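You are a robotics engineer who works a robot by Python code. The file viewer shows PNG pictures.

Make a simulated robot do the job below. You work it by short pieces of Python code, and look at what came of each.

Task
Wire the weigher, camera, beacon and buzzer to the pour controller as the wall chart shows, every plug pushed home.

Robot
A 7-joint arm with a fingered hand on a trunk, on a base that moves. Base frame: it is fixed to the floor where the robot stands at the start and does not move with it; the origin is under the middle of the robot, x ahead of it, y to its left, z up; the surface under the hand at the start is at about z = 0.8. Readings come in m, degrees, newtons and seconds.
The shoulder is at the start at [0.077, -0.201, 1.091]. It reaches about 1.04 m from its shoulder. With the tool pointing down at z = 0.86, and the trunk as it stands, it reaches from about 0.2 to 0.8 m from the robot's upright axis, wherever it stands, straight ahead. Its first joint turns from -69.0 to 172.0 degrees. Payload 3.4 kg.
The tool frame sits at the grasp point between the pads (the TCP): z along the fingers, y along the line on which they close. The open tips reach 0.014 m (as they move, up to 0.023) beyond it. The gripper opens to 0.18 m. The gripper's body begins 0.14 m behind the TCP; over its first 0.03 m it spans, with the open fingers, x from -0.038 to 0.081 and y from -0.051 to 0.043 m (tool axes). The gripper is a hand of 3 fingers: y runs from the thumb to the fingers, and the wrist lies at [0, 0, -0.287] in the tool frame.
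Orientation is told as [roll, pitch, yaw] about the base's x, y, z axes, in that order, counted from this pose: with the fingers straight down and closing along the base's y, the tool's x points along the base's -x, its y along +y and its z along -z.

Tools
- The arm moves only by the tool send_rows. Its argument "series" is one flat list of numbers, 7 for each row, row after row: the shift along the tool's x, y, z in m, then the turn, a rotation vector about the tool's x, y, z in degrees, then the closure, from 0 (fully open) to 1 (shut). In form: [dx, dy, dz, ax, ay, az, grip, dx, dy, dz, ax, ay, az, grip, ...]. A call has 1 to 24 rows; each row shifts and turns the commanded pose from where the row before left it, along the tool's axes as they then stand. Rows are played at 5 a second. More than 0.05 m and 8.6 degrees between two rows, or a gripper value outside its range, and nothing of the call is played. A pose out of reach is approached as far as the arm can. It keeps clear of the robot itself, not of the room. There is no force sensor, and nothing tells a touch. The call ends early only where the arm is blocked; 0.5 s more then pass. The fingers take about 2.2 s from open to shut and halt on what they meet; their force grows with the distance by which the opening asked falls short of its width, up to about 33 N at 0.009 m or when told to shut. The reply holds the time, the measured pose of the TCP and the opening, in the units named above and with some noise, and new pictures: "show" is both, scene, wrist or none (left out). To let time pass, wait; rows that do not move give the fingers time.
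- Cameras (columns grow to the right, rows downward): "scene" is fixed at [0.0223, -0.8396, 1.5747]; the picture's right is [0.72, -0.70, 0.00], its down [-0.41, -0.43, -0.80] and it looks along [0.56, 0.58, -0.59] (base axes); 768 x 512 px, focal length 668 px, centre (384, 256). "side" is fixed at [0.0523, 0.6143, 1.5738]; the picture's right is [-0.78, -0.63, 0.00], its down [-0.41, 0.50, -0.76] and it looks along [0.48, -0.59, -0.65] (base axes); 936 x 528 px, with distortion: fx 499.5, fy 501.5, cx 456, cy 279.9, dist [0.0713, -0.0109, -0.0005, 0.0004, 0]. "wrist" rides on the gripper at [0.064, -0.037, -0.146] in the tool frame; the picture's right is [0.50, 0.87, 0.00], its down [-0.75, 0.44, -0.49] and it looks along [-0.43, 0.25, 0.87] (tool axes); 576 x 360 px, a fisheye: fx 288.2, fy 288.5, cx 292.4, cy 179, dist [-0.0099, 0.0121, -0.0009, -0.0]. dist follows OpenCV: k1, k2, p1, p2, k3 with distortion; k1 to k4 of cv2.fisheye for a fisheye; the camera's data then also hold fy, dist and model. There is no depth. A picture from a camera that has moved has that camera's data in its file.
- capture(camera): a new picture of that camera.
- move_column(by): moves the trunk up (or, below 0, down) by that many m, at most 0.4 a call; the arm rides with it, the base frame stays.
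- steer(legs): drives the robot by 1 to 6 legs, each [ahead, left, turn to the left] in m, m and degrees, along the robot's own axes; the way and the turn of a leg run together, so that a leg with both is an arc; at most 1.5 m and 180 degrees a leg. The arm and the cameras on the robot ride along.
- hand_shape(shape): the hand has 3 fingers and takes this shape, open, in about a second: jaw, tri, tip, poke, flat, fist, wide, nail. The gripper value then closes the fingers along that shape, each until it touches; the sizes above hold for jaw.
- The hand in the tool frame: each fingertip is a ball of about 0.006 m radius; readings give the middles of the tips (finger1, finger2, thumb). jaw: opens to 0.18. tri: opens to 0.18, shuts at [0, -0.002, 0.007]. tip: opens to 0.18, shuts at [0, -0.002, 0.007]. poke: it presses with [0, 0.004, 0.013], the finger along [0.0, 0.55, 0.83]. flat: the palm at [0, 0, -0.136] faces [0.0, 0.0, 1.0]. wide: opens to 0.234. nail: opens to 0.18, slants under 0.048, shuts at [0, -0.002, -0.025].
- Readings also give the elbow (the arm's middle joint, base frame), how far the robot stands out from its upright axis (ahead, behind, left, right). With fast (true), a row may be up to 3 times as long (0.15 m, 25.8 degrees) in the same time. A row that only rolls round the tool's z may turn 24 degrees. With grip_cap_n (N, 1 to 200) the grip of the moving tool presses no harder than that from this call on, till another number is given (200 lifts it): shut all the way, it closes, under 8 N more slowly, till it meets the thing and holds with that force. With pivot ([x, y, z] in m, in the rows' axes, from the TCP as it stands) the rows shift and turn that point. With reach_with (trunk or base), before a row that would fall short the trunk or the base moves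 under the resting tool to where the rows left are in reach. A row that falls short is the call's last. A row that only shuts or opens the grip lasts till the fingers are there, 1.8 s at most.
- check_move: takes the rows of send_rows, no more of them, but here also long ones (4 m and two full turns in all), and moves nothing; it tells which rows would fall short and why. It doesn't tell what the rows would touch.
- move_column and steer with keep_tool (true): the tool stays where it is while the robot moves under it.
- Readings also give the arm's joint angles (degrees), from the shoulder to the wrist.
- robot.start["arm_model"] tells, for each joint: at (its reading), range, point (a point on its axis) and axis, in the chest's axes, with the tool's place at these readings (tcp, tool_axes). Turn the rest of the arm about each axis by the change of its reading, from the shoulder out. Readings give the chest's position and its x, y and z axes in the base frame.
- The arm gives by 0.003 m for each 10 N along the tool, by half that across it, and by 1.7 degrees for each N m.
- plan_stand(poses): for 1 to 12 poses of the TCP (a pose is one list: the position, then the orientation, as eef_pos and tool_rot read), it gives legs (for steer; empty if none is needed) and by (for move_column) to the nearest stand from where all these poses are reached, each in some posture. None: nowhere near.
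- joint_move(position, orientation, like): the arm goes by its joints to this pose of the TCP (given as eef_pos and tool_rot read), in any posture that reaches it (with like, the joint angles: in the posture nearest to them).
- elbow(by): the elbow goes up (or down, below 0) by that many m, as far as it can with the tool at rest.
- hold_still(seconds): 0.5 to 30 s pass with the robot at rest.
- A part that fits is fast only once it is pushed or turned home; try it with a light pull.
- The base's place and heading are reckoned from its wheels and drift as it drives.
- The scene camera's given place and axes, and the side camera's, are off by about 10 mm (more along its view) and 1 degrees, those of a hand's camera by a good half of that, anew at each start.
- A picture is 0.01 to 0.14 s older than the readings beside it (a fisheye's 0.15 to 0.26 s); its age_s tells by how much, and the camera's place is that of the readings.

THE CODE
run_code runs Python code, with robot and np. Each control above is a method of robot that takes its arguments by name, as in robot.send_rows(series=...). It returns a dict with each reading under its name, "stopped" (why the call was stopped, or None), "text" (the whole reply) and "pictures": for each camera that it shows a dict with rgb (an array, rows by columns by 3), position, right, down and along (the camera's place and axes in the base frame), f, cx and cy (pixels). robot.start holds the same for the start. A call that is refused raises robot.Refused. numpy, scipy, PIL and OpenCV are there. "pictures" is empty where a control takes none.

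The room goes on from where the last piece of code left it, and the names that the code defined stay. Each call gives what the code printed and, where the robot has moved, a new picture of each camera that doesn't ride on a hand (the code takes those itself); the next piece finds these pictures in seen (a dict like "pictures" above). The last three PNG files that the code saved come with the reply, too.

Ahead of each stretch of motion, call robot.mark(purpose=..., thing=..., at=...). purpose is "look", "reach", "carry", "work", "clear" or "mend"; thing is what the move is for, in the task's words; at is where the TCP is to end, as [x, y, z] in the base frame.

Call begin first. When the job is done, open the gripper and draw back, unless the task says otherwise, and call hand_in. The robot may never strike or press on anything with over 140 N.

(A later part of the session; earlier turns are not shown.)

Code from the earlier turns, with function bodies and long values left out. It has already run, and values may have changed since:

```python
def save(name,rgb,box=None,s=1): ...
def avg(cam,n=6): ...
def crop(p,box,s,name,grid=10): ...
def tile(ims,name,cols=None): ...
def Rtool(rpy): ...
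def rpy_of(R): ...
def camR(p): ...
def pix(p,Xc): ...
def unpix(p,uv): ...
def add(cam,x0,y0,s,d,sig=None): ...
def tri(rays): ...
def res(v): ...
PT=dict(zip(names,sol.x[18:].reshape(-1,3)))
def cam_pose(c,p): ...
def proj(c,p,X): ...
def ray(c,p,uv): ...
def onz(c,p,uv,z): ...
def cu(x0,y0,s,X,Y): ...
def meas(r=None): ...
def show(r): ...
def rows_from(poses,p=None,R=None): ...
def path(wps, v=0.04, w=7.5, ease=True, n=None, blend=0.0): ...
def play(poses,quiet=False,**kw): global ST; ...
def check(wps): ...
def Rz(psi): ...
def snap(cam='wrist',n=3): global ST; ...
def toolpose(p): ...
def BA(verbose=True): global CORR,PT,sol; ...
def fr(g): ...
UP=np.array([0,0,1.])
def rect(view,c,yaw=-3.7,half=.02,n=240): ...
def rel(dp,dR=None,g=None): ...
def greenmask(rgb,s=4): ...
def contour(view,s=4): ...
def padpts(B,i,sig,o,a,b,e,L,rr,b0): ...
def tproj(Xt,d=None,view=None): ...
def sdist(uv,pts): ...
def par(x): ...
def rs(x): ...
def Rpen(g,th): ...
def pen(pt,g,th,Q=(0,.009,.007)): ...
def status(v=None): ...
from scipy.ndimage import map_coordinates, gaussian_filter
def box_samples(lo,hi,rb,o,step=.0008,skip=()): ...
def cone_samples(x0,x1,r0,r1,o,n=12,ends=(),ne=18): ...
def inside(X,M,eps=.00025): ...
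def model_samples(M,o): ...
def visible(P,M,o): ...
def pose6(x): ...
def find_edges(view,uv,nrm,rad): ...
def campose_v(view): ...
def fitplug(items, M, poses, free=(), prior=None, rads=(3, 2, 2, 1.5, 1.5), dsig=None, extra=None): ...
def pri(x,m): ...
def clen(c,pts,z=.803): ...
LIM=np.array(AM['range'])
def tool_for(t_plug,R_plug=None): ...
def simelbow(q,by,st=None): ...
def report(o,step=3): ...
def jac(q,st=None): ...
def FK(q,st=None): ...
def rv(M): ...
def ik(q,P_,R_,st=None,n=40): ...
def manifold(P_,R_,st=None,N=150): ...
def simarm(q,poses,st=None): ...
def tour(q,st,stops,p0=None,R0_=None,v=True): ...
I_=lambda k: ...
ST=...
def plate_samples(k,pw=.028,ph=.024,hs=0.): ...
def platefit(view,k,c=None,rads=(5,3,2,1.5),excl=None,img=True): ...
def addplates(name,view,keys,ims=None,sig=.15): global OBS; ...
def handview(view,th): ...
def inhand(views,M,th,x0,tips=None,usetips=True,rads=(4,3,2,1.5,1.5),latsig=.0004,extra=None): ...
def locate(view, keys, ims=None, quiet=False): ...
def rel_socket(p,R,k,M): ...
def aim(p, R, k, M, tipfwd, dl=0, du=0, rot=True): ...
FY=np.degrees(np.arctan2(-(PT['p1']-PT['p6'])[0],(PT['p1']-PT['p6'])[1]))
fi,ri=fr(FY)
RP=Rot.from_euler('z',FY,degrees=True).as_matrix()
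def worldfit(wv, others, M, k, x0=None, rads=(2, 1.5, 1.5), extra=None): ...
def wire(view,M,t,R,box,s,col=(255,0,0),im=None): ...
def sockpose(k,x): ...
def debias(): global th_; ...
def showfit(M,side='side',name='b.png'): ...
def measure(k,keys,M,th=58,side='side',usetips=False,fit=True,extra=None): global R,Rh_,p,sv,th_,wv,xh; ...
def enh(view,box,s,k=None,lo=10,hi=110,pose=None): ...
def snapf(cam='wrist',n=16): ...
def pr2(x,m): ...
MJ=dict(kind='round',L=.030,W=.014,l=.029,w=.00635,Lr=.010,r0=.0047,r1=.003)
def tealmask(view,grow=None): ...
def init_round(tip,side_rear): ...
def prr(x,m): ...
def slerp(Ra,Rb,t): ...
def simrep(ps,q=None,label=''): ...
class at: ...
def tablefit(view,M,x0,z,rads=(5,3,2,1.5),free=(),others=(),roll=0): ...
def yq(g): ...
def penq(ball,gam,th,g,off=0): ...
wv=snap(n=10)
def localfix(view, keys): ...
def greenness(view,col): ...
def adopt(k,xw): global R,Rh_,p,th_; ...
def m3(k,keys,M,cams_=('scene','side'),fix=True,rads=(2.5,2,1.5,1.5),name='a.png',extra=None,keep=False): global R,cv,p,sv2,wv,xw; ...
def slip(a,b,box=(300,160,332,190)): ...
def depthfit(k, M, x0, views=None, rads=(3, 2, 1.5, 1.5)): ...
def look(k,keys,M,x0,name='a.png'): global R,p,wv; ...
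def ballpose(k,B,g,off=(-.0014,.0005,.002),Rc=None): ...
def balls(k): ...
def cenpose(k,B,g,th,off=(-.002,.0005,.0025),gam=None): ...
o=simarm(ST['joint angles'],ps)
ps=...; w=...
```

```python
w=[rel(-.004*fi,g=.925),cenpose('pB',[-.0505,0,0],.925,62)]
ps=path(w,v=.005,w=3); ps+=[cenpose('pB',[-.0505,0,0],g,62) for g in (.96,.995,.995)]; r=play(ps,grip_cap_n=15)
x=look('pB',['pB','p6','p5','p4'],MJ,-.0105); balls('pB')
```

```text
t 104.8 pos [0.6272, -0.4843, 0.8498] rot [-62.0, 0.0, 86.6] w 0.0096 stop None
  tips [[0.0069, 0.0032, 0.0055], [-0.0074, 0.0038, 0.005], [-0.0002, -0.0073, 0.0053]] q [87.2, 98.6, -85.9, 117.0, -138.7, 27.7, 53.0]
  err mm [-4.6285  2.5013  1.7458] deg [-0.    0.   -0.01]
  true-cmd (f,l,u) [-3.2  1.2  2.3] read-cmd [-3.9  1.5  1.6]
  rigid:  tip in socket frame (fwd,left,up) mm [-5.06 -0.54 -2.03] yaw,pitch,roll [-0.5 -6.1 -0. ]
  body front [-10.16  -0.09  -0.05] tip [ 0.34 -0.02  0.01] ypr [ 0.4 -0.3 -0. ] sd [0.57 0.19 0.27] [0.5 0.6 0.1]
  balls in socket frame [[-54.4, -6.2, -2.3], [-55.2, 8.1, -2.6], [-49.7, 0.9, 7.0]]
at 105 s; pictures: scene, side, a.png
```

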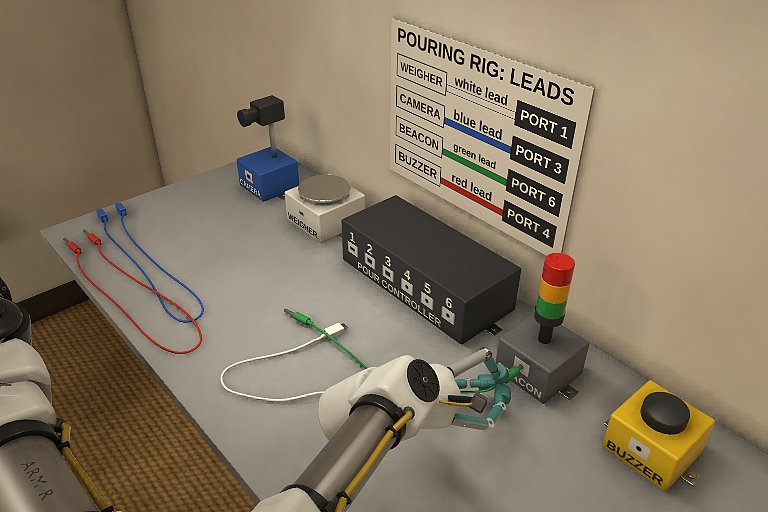

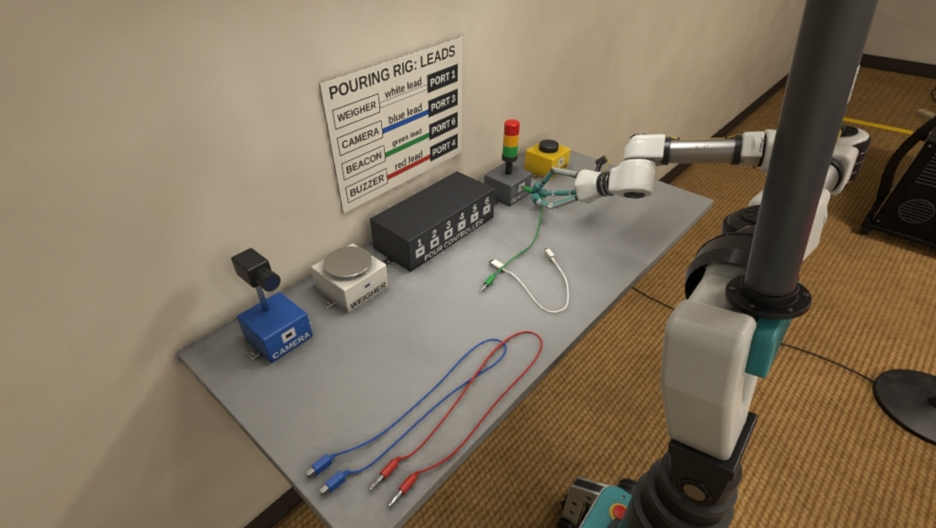

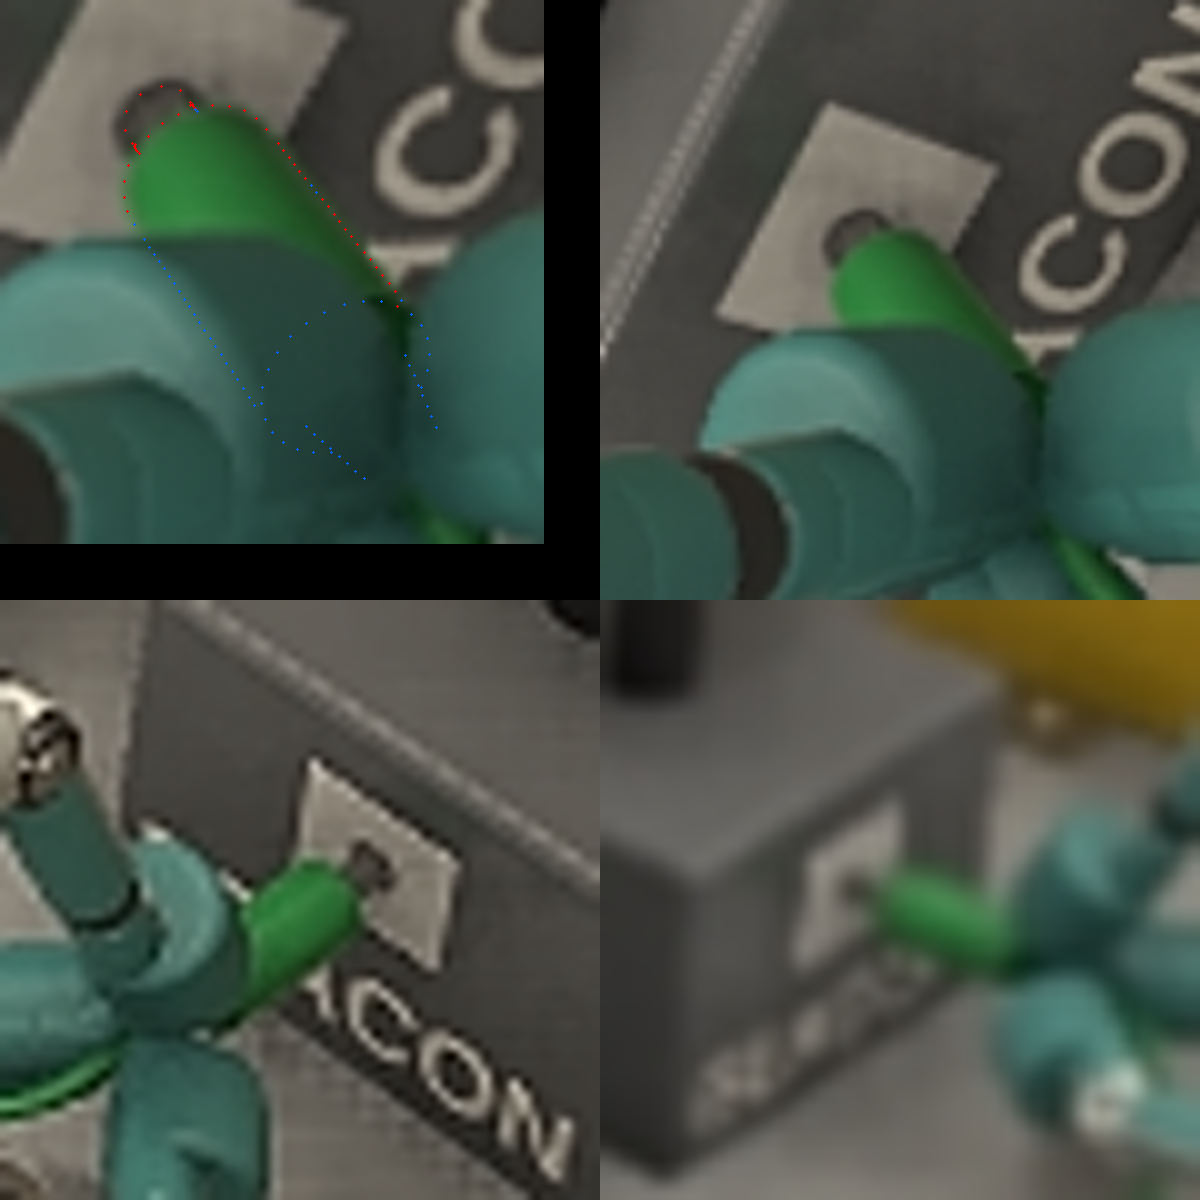

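```python
ps=path([rel(.004*fi-.0008*UP+.0008*ri),rel(.011*fi-.0008*UP+.0008*ri)],v=.002,ease=False); r=play(ps+[ps[-1]]*3)
x=look('pB',['pB','p6','p5','p4'],MJ,-.008); balls('pB')
```

```text
t 106.7 pos [0.6329, -0.4846, 0.8494] rot [-61.8, -0.1, 86.6] w 0.0091 stop None
  tips [[0.007, 0.0061, 0.0055], [-0.0073, 0.0054, 0.0058], [-0.0003, -0.0037, 0.0049]] q [86.9, 97.6, -85.5, 115.7, -137.5, 27.8, 52.0]
  err mm [-9.8515  3.7267  2.1458] deg [ 0.11  0.19 -0.01]
  true-cmd (f,l,u) [-9.6  2.   3. ] read-cmd [-10.    2.6   2.7]
  rigid:  tip in socket frame (fwd,left,up) mm [-0.46 -0.52 -2.35] yaw,pitch,roll [-0.5 -5.9  0.1]
  body front [-6.34 -0.19 -0.1 ] tip [ 1.66 -0.09 -0.07] ypr [ 0.7 -0.2 -0. ] sd [0.66 0.19 0.27] [0.5 0.6 0.1]
  balls in socket frame [[-51.2, -6.3, -5.1], [-50.7, 8.0, -4.6], [-47.1, 1.0, 3.9]]
at 107 s; pictures: scene, side, a.png
```

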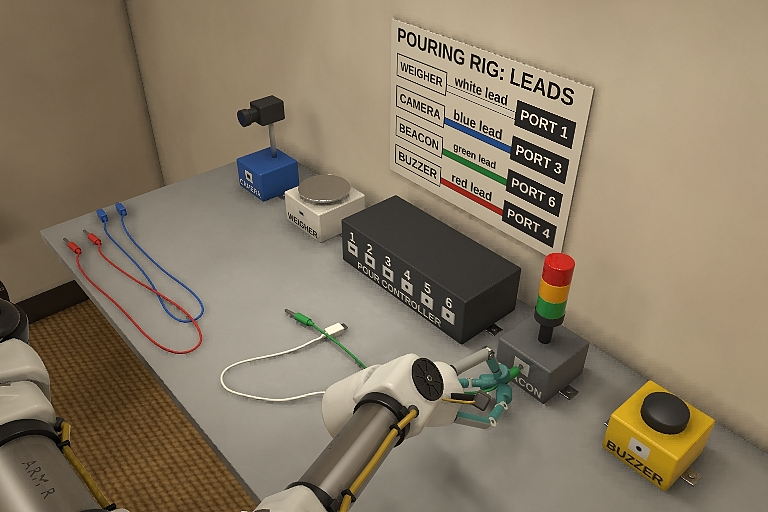

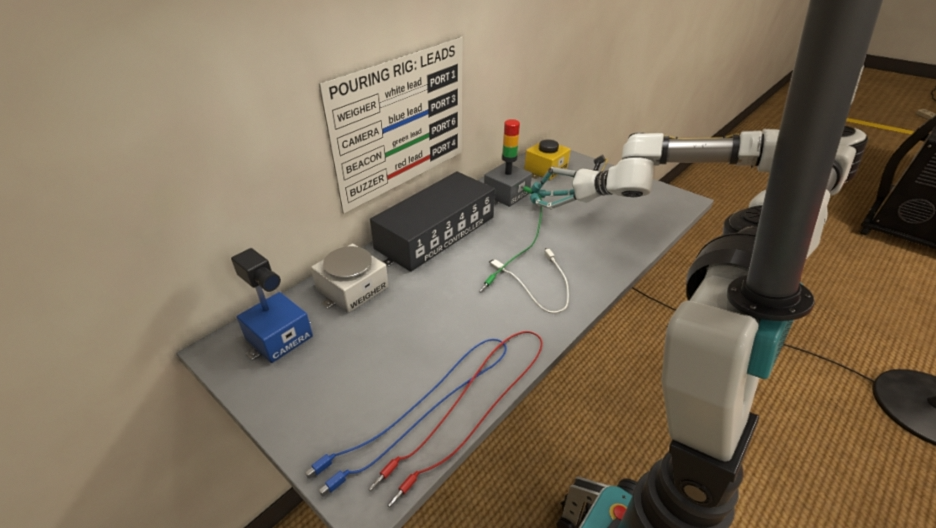

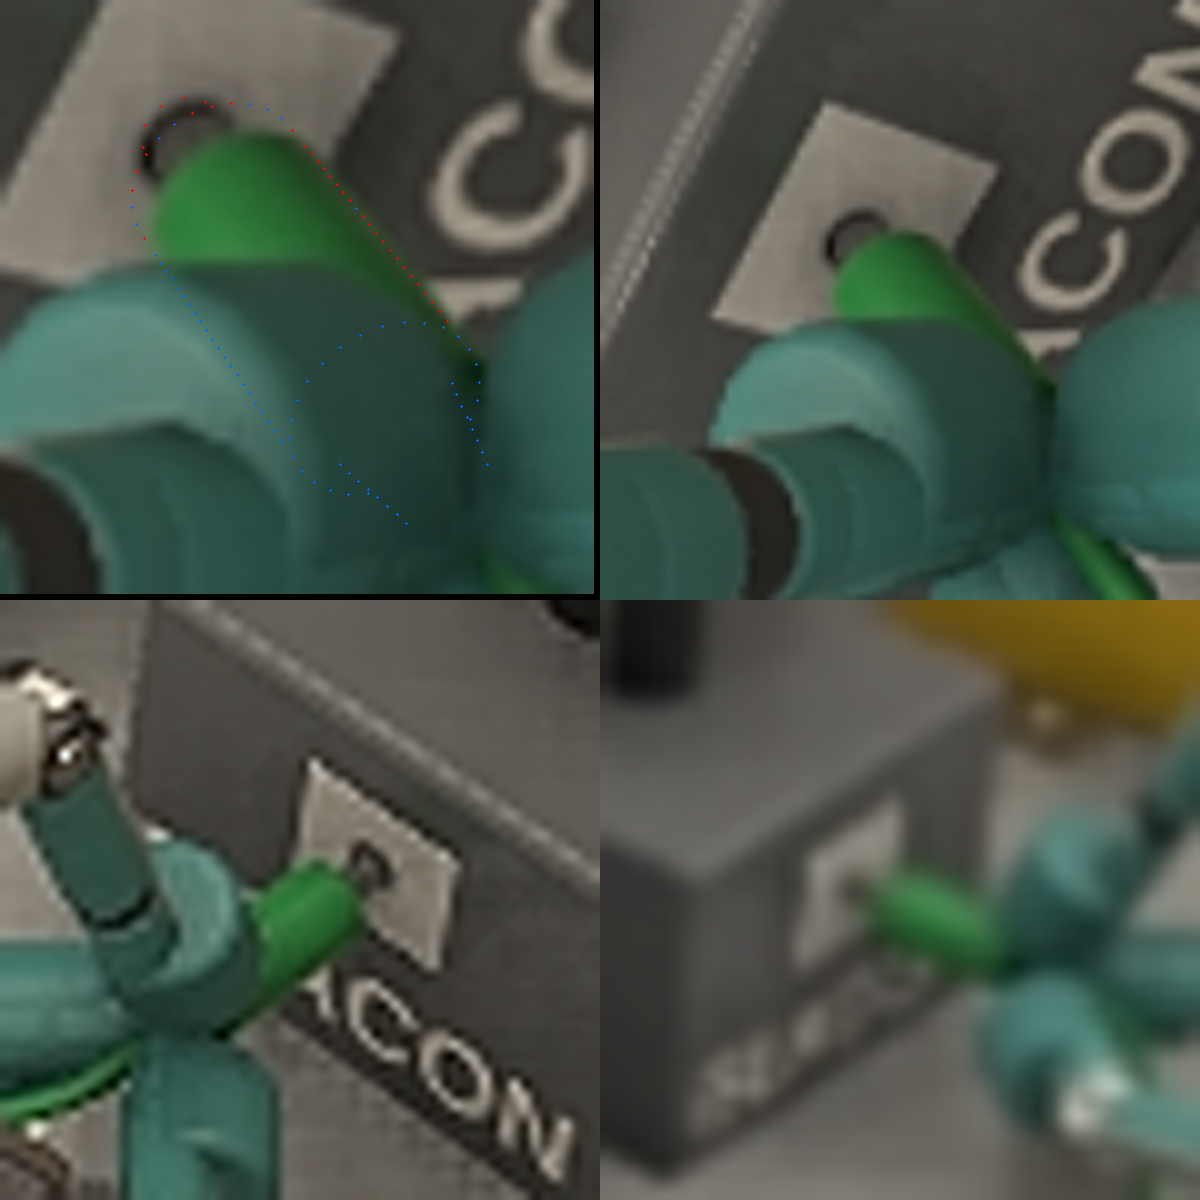

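```python
ps=path([rel(.004*fi+.002*UP+.001*ri)],v=.0015,ease=False); r=play(ps+[ps[-1]]*3)
x=look('pB',['pB','p6','p5','p4'],MJ,-.0105); balls('pB')
```

```text
t 108.2 pos [0.6381, -0.4856, 0.8521] rot [-61.8, -0.1, 86.6] w 0.0093 stop None
  tips [[0.007, 0.0061, 0.0055], [-0.0073, 0.0054, 0.0058], [-0.0003, -0.0037, 0.0049]] q [86.8, 97.0, -85.2, 114.9, -136.9, 27.7, 51.3]
  err mm [-8.5767  3.9889  2.8458] deg [ 0.11  0.19 -0.01]
  true-cmd (f,l,u) [-8.1  2.4  2.1] read-cmd [-8.5  3.3  1.6]
  rigid:  tip in socket frame (fwd,left,up) mm [ 5.05 -1.12 -1.14] yaw,pitch,roll [-0.5 -5.9  0. ]
  body front [-8.84 -0.24 -0.13] tip [ 1.66 -0.19 -0.11] ypr [ 0.3 -0.1  0. ] sd [0.88 0.21 0.28] [0.7 0.7 0.1]
  balls in socket frame [[-45.6, -6.9, -3.9], [-45.1, 7.4, -3.4], [-41.6, 0.4, 5.0]]
at 108 s; pictures: scene, side, a.png
```

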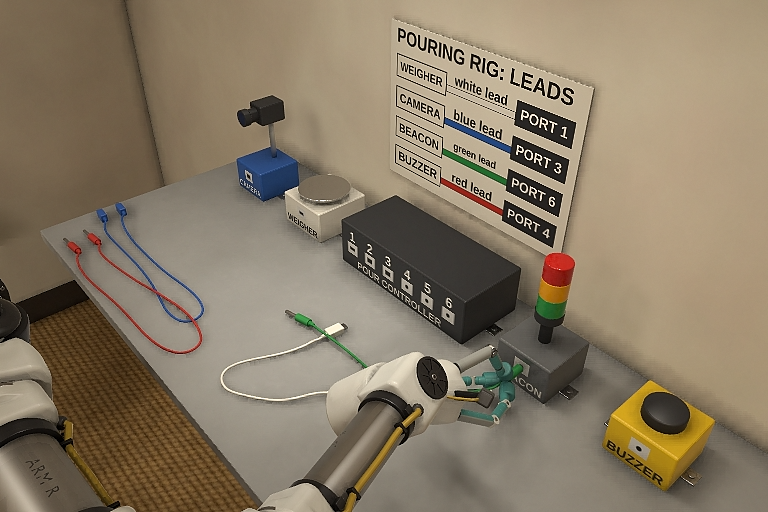

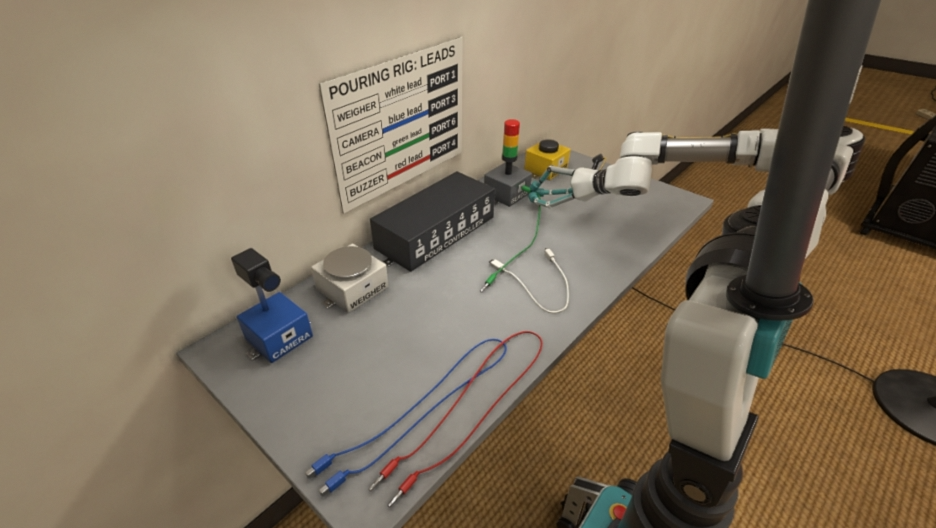

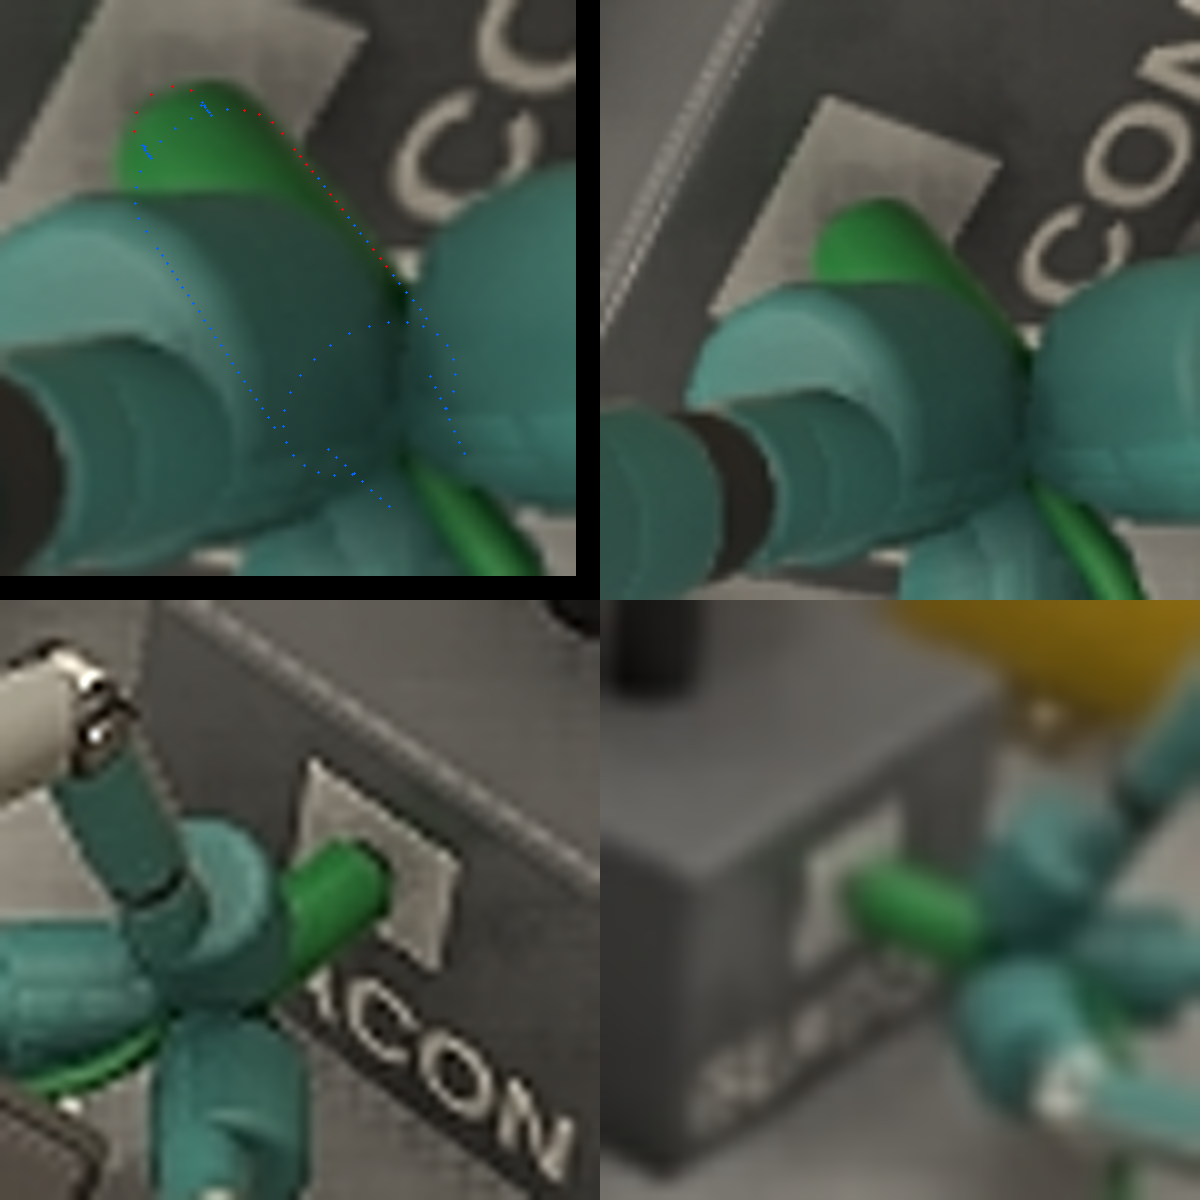

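```python
ps=path([rel(.008*fi+.001*UP+.0004*ri)],v=.0015,ease=False); r=play(ps+[ps[-1]]*3)
def depthscan(k,M,views,lo=-.014,hi=.003):
    # edge score of the body's front rim against depth
    out=[]
    for d in np.arange(lo,hi,.00025):
        s=0
        for v in views:
            o,Rc=v['rpose'] if 'rpose' in v else cam_pose(v['cam'],v); t=PT[k]+d*fi; ol=RP.T@(o-t); M2=dict(M); M2['l']=.0001; P,T=model_samples(M2,ol); m=(abs(P[:,0])<.0012)&(np.hypot(P[:,1],P[:,2])>.0045)&(abs(T[:,0])<.5)&visible(P,M2,ol); P=P[m];T=T[m]
            pr=lambda X:pix(v,(X@RP.T+t-o)@Rc); uv=pr(P); tg=pr(P+1e-4*T)-uv; tg/=np.linalg.norm(tg,axis=1,keepdims=True); n=np.stack([tg[:,1],-tg[:,0]],1)
            if 'tm' not in v: v['tm']=tealmask(v); v['fl']=np.sqrt(v['rgb'].astype(float)+5)*12
            iu=uv.round().astype(int); ok=~v['tm'][iu[:,1],iu[:,0]]; g=lambda q:np.stack([map_coordinates(v['fl'][...,c],[q[:,1],q[:,0]],order=1) for c in range(3)],-1)
            D=g(uv+.6*n)-g(uv-.6*n)
            if M['kind']!='box' or M.get('col'): D=D-D.mean(1,keepdims=True)
            s+=(np.linalg.norm(D,axis=1)*ok).sum()
        out.append((d,s))
    out=np.array(out); return out[out[:,1].argmax(),0]
x=look('pB',['pB','p6','p5','p4'],MJ,-.001); balls('pB'); cv=snap('scene',8); print('depth',depthscan('pB',MJ,[wv]),depthscan('pB',MJ,[cv]))
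```

```text
t 110.1 pos [0.6474, -0.4875, 0.8542] rot [-61.9, -0.1, 86.7] w 0.0073 stop None
  tips [[0.0061, 0.0027, 0.0056], [-0.0081, 0.0044, 0.0065], [-0.0008, 0.0002, 0.003]] q [86.7, 95.8, -84.5, 113.3, -135.3, 27.8, 49.7]
  err mm [-7.2328  3.0168  3.9458] deg [0.11 0.09 0.09]
  true-cmd (f,l,u) [-5.9  2.3  4.4] read-cmd [-5.7  2.4  3.4]
  rigid:  tip in socket frame (fwd,left,up) mm [15.26 -1.57  2.1 ] yaw,pitch,roll [-0.4 -6.   0. ]
  body front [-0.01 -0.14 -0.07] tip [ 0.99 -0.13 -0.07] ypr [ 0.1 -0.1 -0. ] sd [0.45 0.18 0.27] [0.7 0.7 0.1]
  balls in socket frame [[-33.7, -6.5, 2.3], [-33.9, 7.7, 0.4], [-34.9, 0.4, 5.7]]
depth -0.0002499999999999881 1.214306433183765e-17
at 110 s; pictures: scene, side, a.png
```

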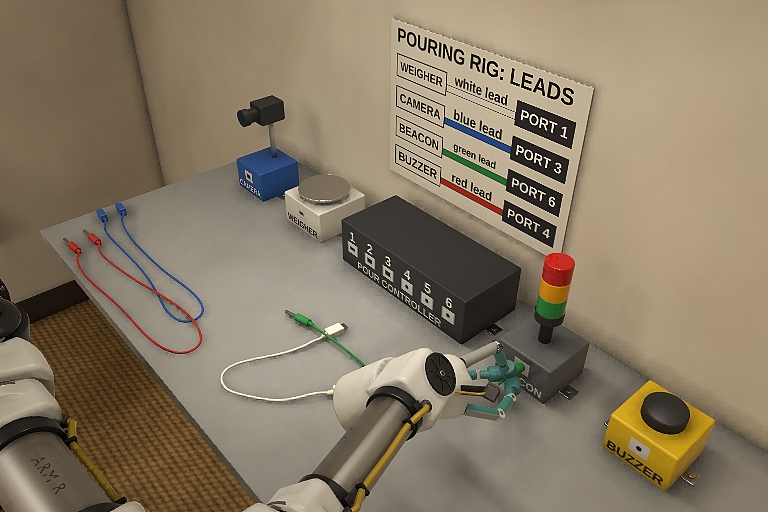

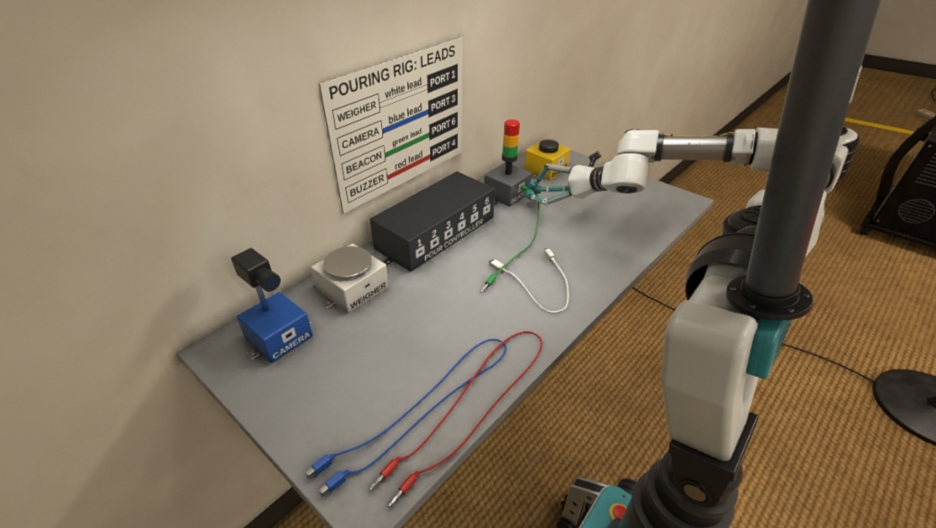

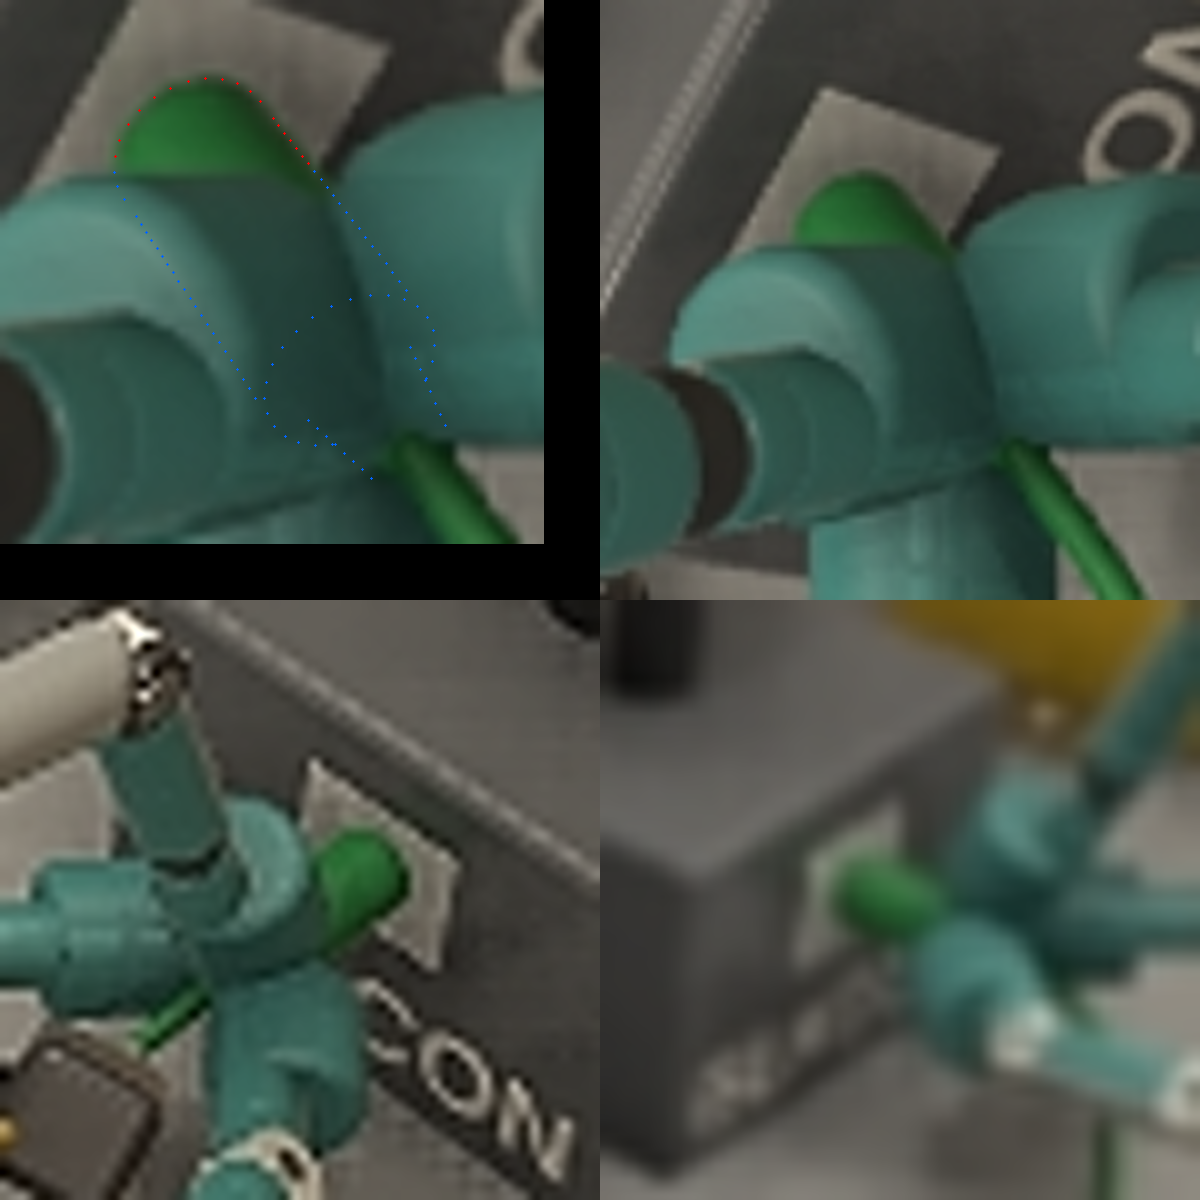

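```python
ps=path([rel(.005*fi-.001*UP)],v=.0015,ease=False); r=play(ps+[ps[-1]]*2)
x=look('pB',['pB','p6','p5','p4'],MJ,-.001); balls('pB')
```

```text
t 111.4 pos [0.6478, -0.4874, 0.8538] rot [-61.9, -0.1, 86.7] w 0.0082 stop None
  tips [[0.0054, 0.0032, 0.0052], [-0.0081, 0.0044, 0.0065], [-0.0008, 0.0002, 0.003]] q [86.6, 95.6, -84.5, 113.0, -135.4, 27.7, 49.8]
  err mm [-11.8218   3.4474   4.5458] deg [0.11 0.09 0.09]
  true-cmd (f,l,u) [-10.4   2.3   5. ] read-cmd [-10.3   2.5   4. ]
  rigid:  tip in socket frame (fwd,left,up) mm [15.67 -1.55  1.79] yaw,pitch,roll [-0.4 -6.   0. ]
  body front [-0.2  -0.15 -0.08] tip [ 0.8  -0.15 -0.08] ypr [ 0.1 -0.  -0. ] sd [0.45 0.17 0.27] [0.7 0.7 0.1]
  balls in socket frame [[-33.9, -5.8, 1.7], [-33.4, 7.7, 0.0], [-34.5, 0.4, 5.4]]
at 111 s; pictures: scene, side, a.png
```

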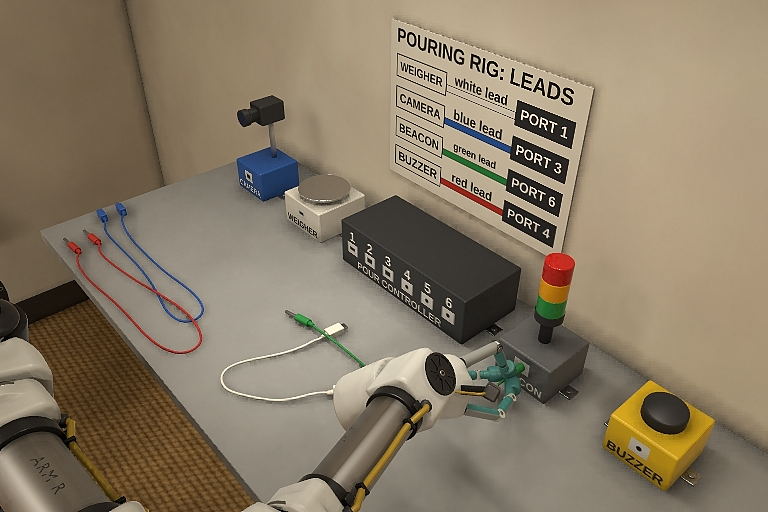

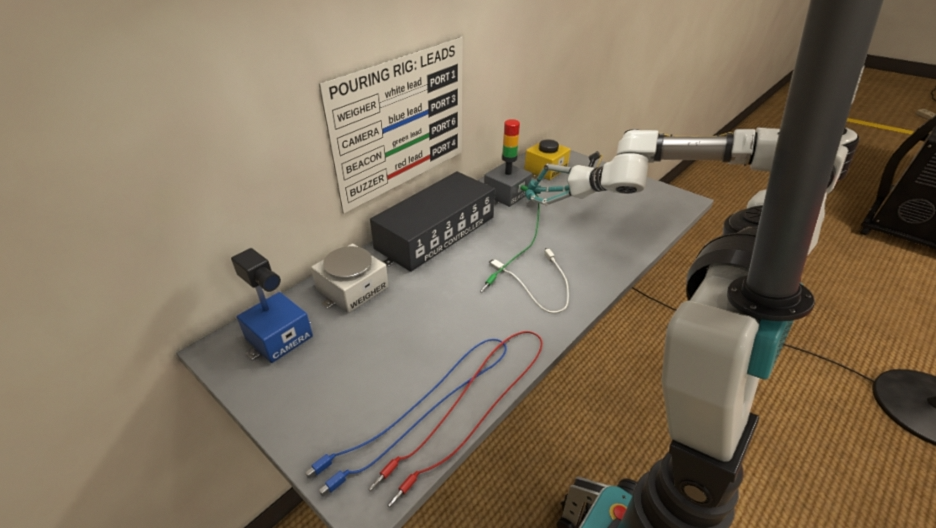

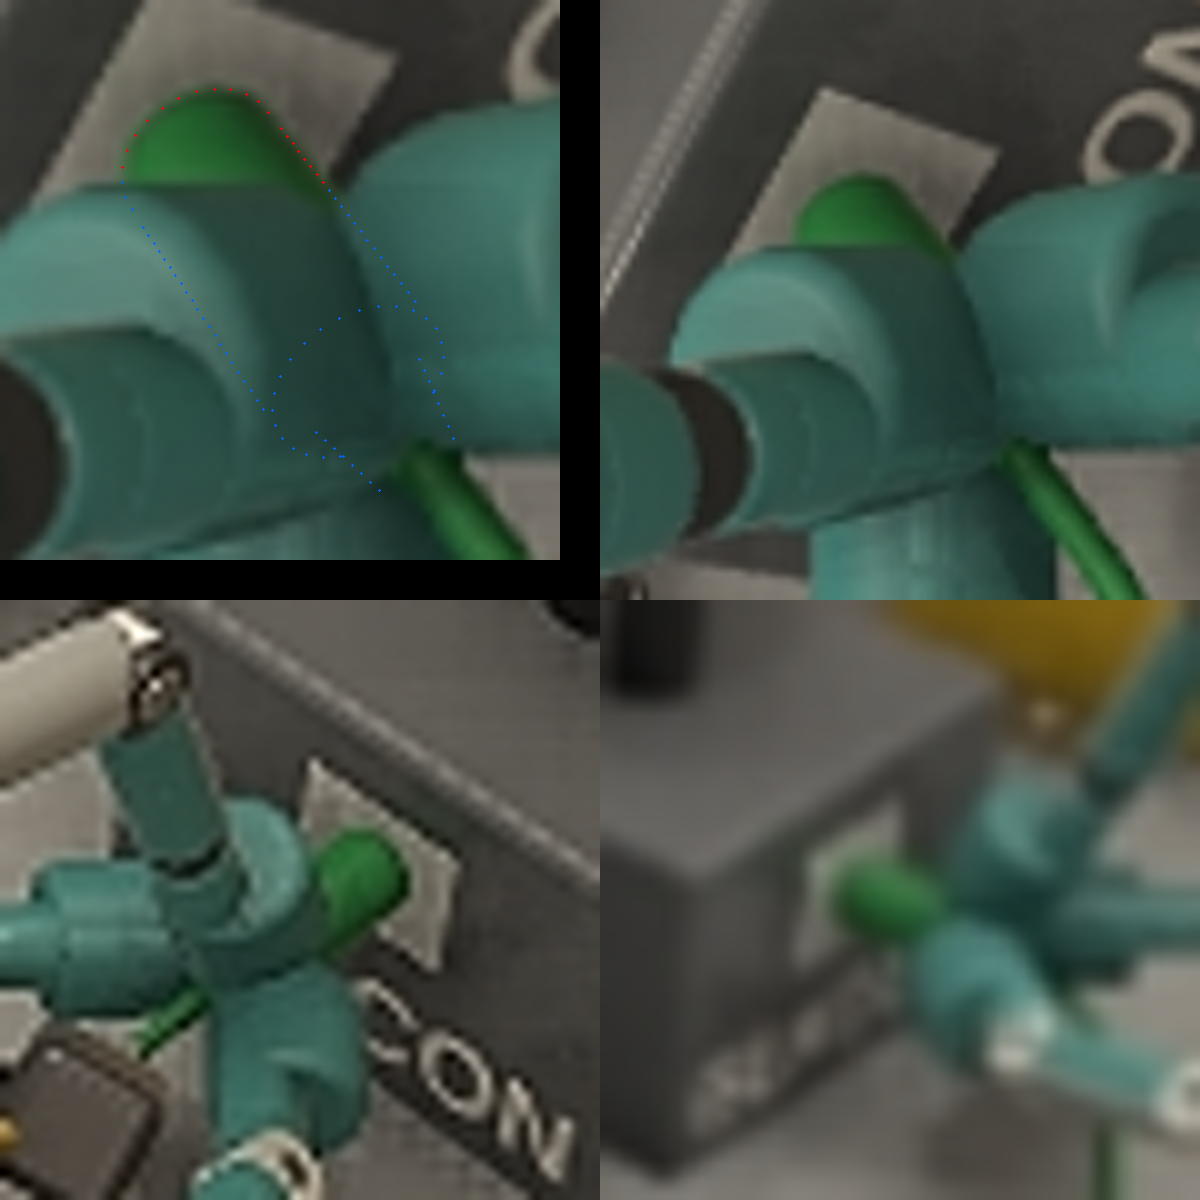

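```python
ps=path([rel(-.011*fi+.001*UP)],v=.003,ease=False); r=play(ps+[ps[-1]]*2)
x=look('pB',['pB','p6','p5','p4'],MJ,-.001); balls('pB')
```

```text
t 113.2 pos [0.6467, -0.4868, 0.8534] rot [-61.9, -0.1, 86.7] w 0.0041 stop None
  tips [[0.0058, 0.001, 0.0058], [-0.0073, 0.0011, 0.0056], [0.0003, -0.0009, 0.0049]] q [86.5, 96.3, -84.5, 114.0, -136.3, 27.6, 50.6]
  err mm [-1.9459  3.3202  3.1458] deg [0.11 0.09 0.09]
  true-cmd (f,l,u) [-2.1  2.5  3.5] read-cmd [-2.1  2.8  2.3]
  rigid:  tip in socket frame (fwd,left,up) mm [13.08 -1.39  1.4 ] yaw,pitch,roll [-0.4 -6.2  0. ]
  body front [-0.19 -0.13 -0.07] tip [ 0.81 -0.13 -0.07] ypr [ 0.1 -0.1 -0. ] sd [0.47 0.18 0.27] [0.7 0.7 0.1]
  balls in socket frame [[-34.9, -6.0, 2.8], [-35.3, 7.1, 2.8], [-34.9, -0.5, 4.9]]
at 113 s; pictures: scene, side, a.png
```

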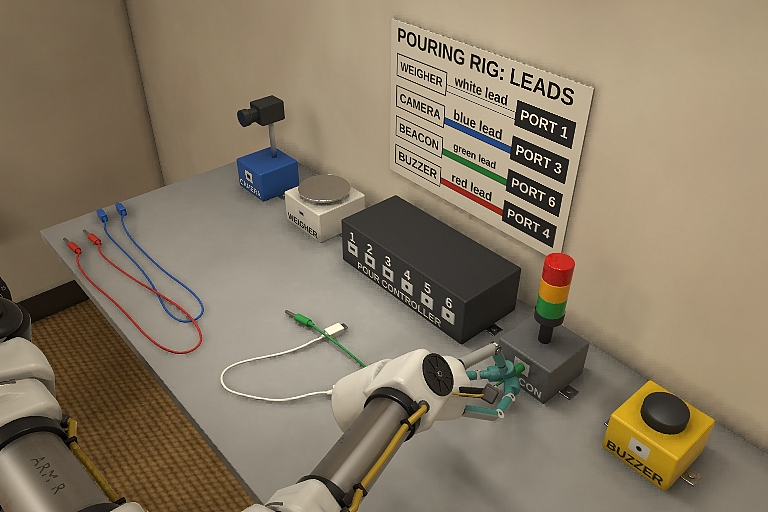

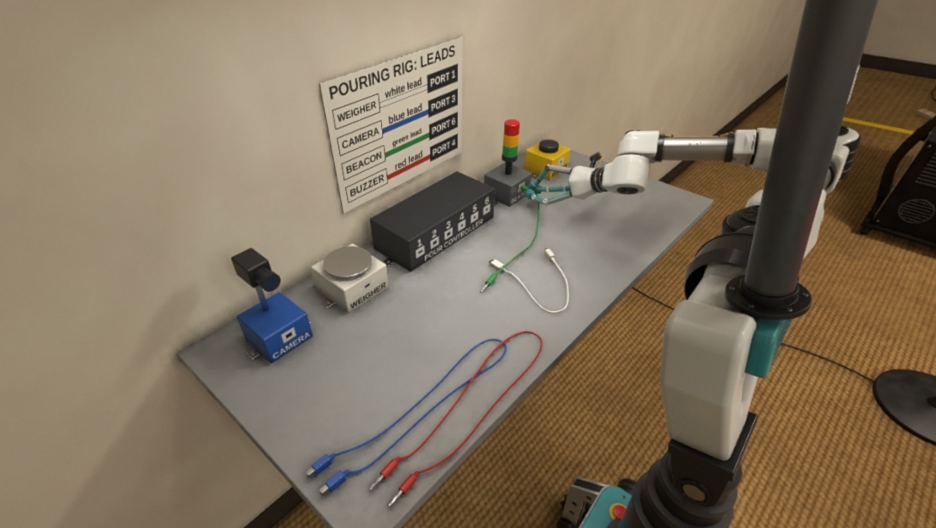

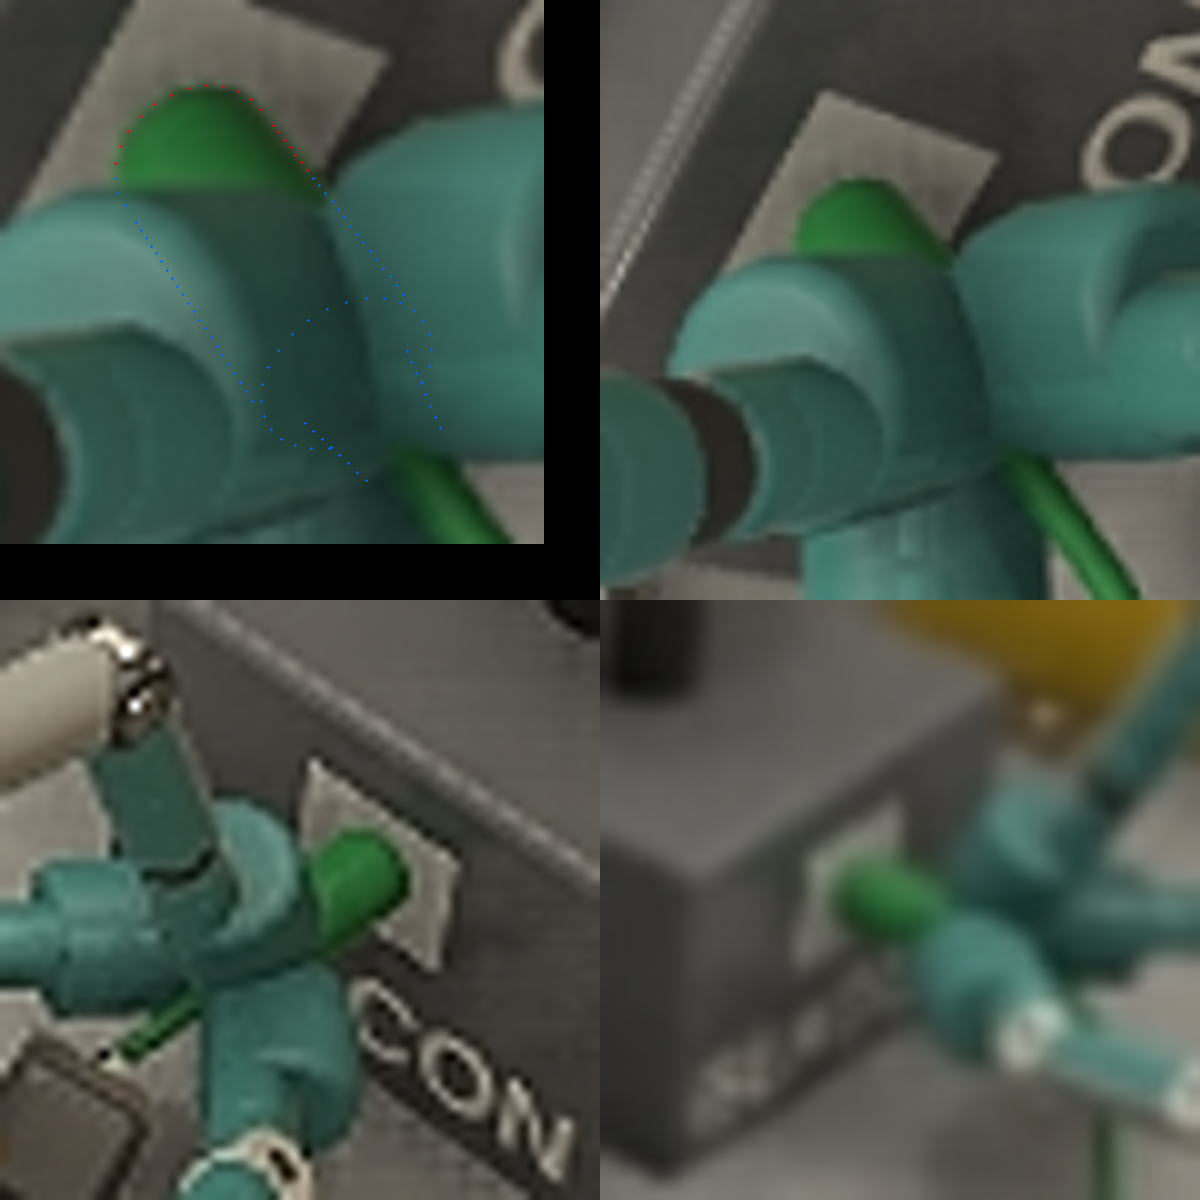

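```python
ps=path([rel(-.003*fi)],v=.0015,ease=False); r=play(ps+[ps[-1]]*1)
x=look('pB',['pB','p6','p5','p4'],MJ,-.001); balls('pB')
```

```text
t 114.3 pos [0.6457, -0.4858, 0.8533] rot [-62.2, 0.0, 86.7] w 0.0021 stop None
  tips [[0.0055, -0.0003, 0.0054], [-0.0064, 0.0001, 0.0069], [0.0003, -0.0009, 0.0049]] q [86.5, 96.5, -84.6, 114.2, -136.8, 27.4, 51.1]
  err mm [0.0476 4.1219 3.0458] deg [-0.01 -0.2   0.09]
  true-cmd (f,l,u) [0.  2.2 3. ] read-cmd [-0.5  2.7  2.7]
  rigid:  tip in socket frame (fwd,left,up) mm [12.18 -1.74  1.07] yaw,pitch,roll [-0.4 -6.3 -0.1]
  body front [-0.18 -0.25 -0.14] tip [ 0.82 -0.25 -0.14] ypr [ 0.1 -0.1  0. ] sd [0.47 0.18 0.27] [0.7 0.7 0.1]
  balls in socket frame [[-35.6, -6.0, 3.7], [-34.5, 5.9, 2.7], [-35.8, -0.8, 4.5]]
at 114 s; pictures: scene, side, a.png
```

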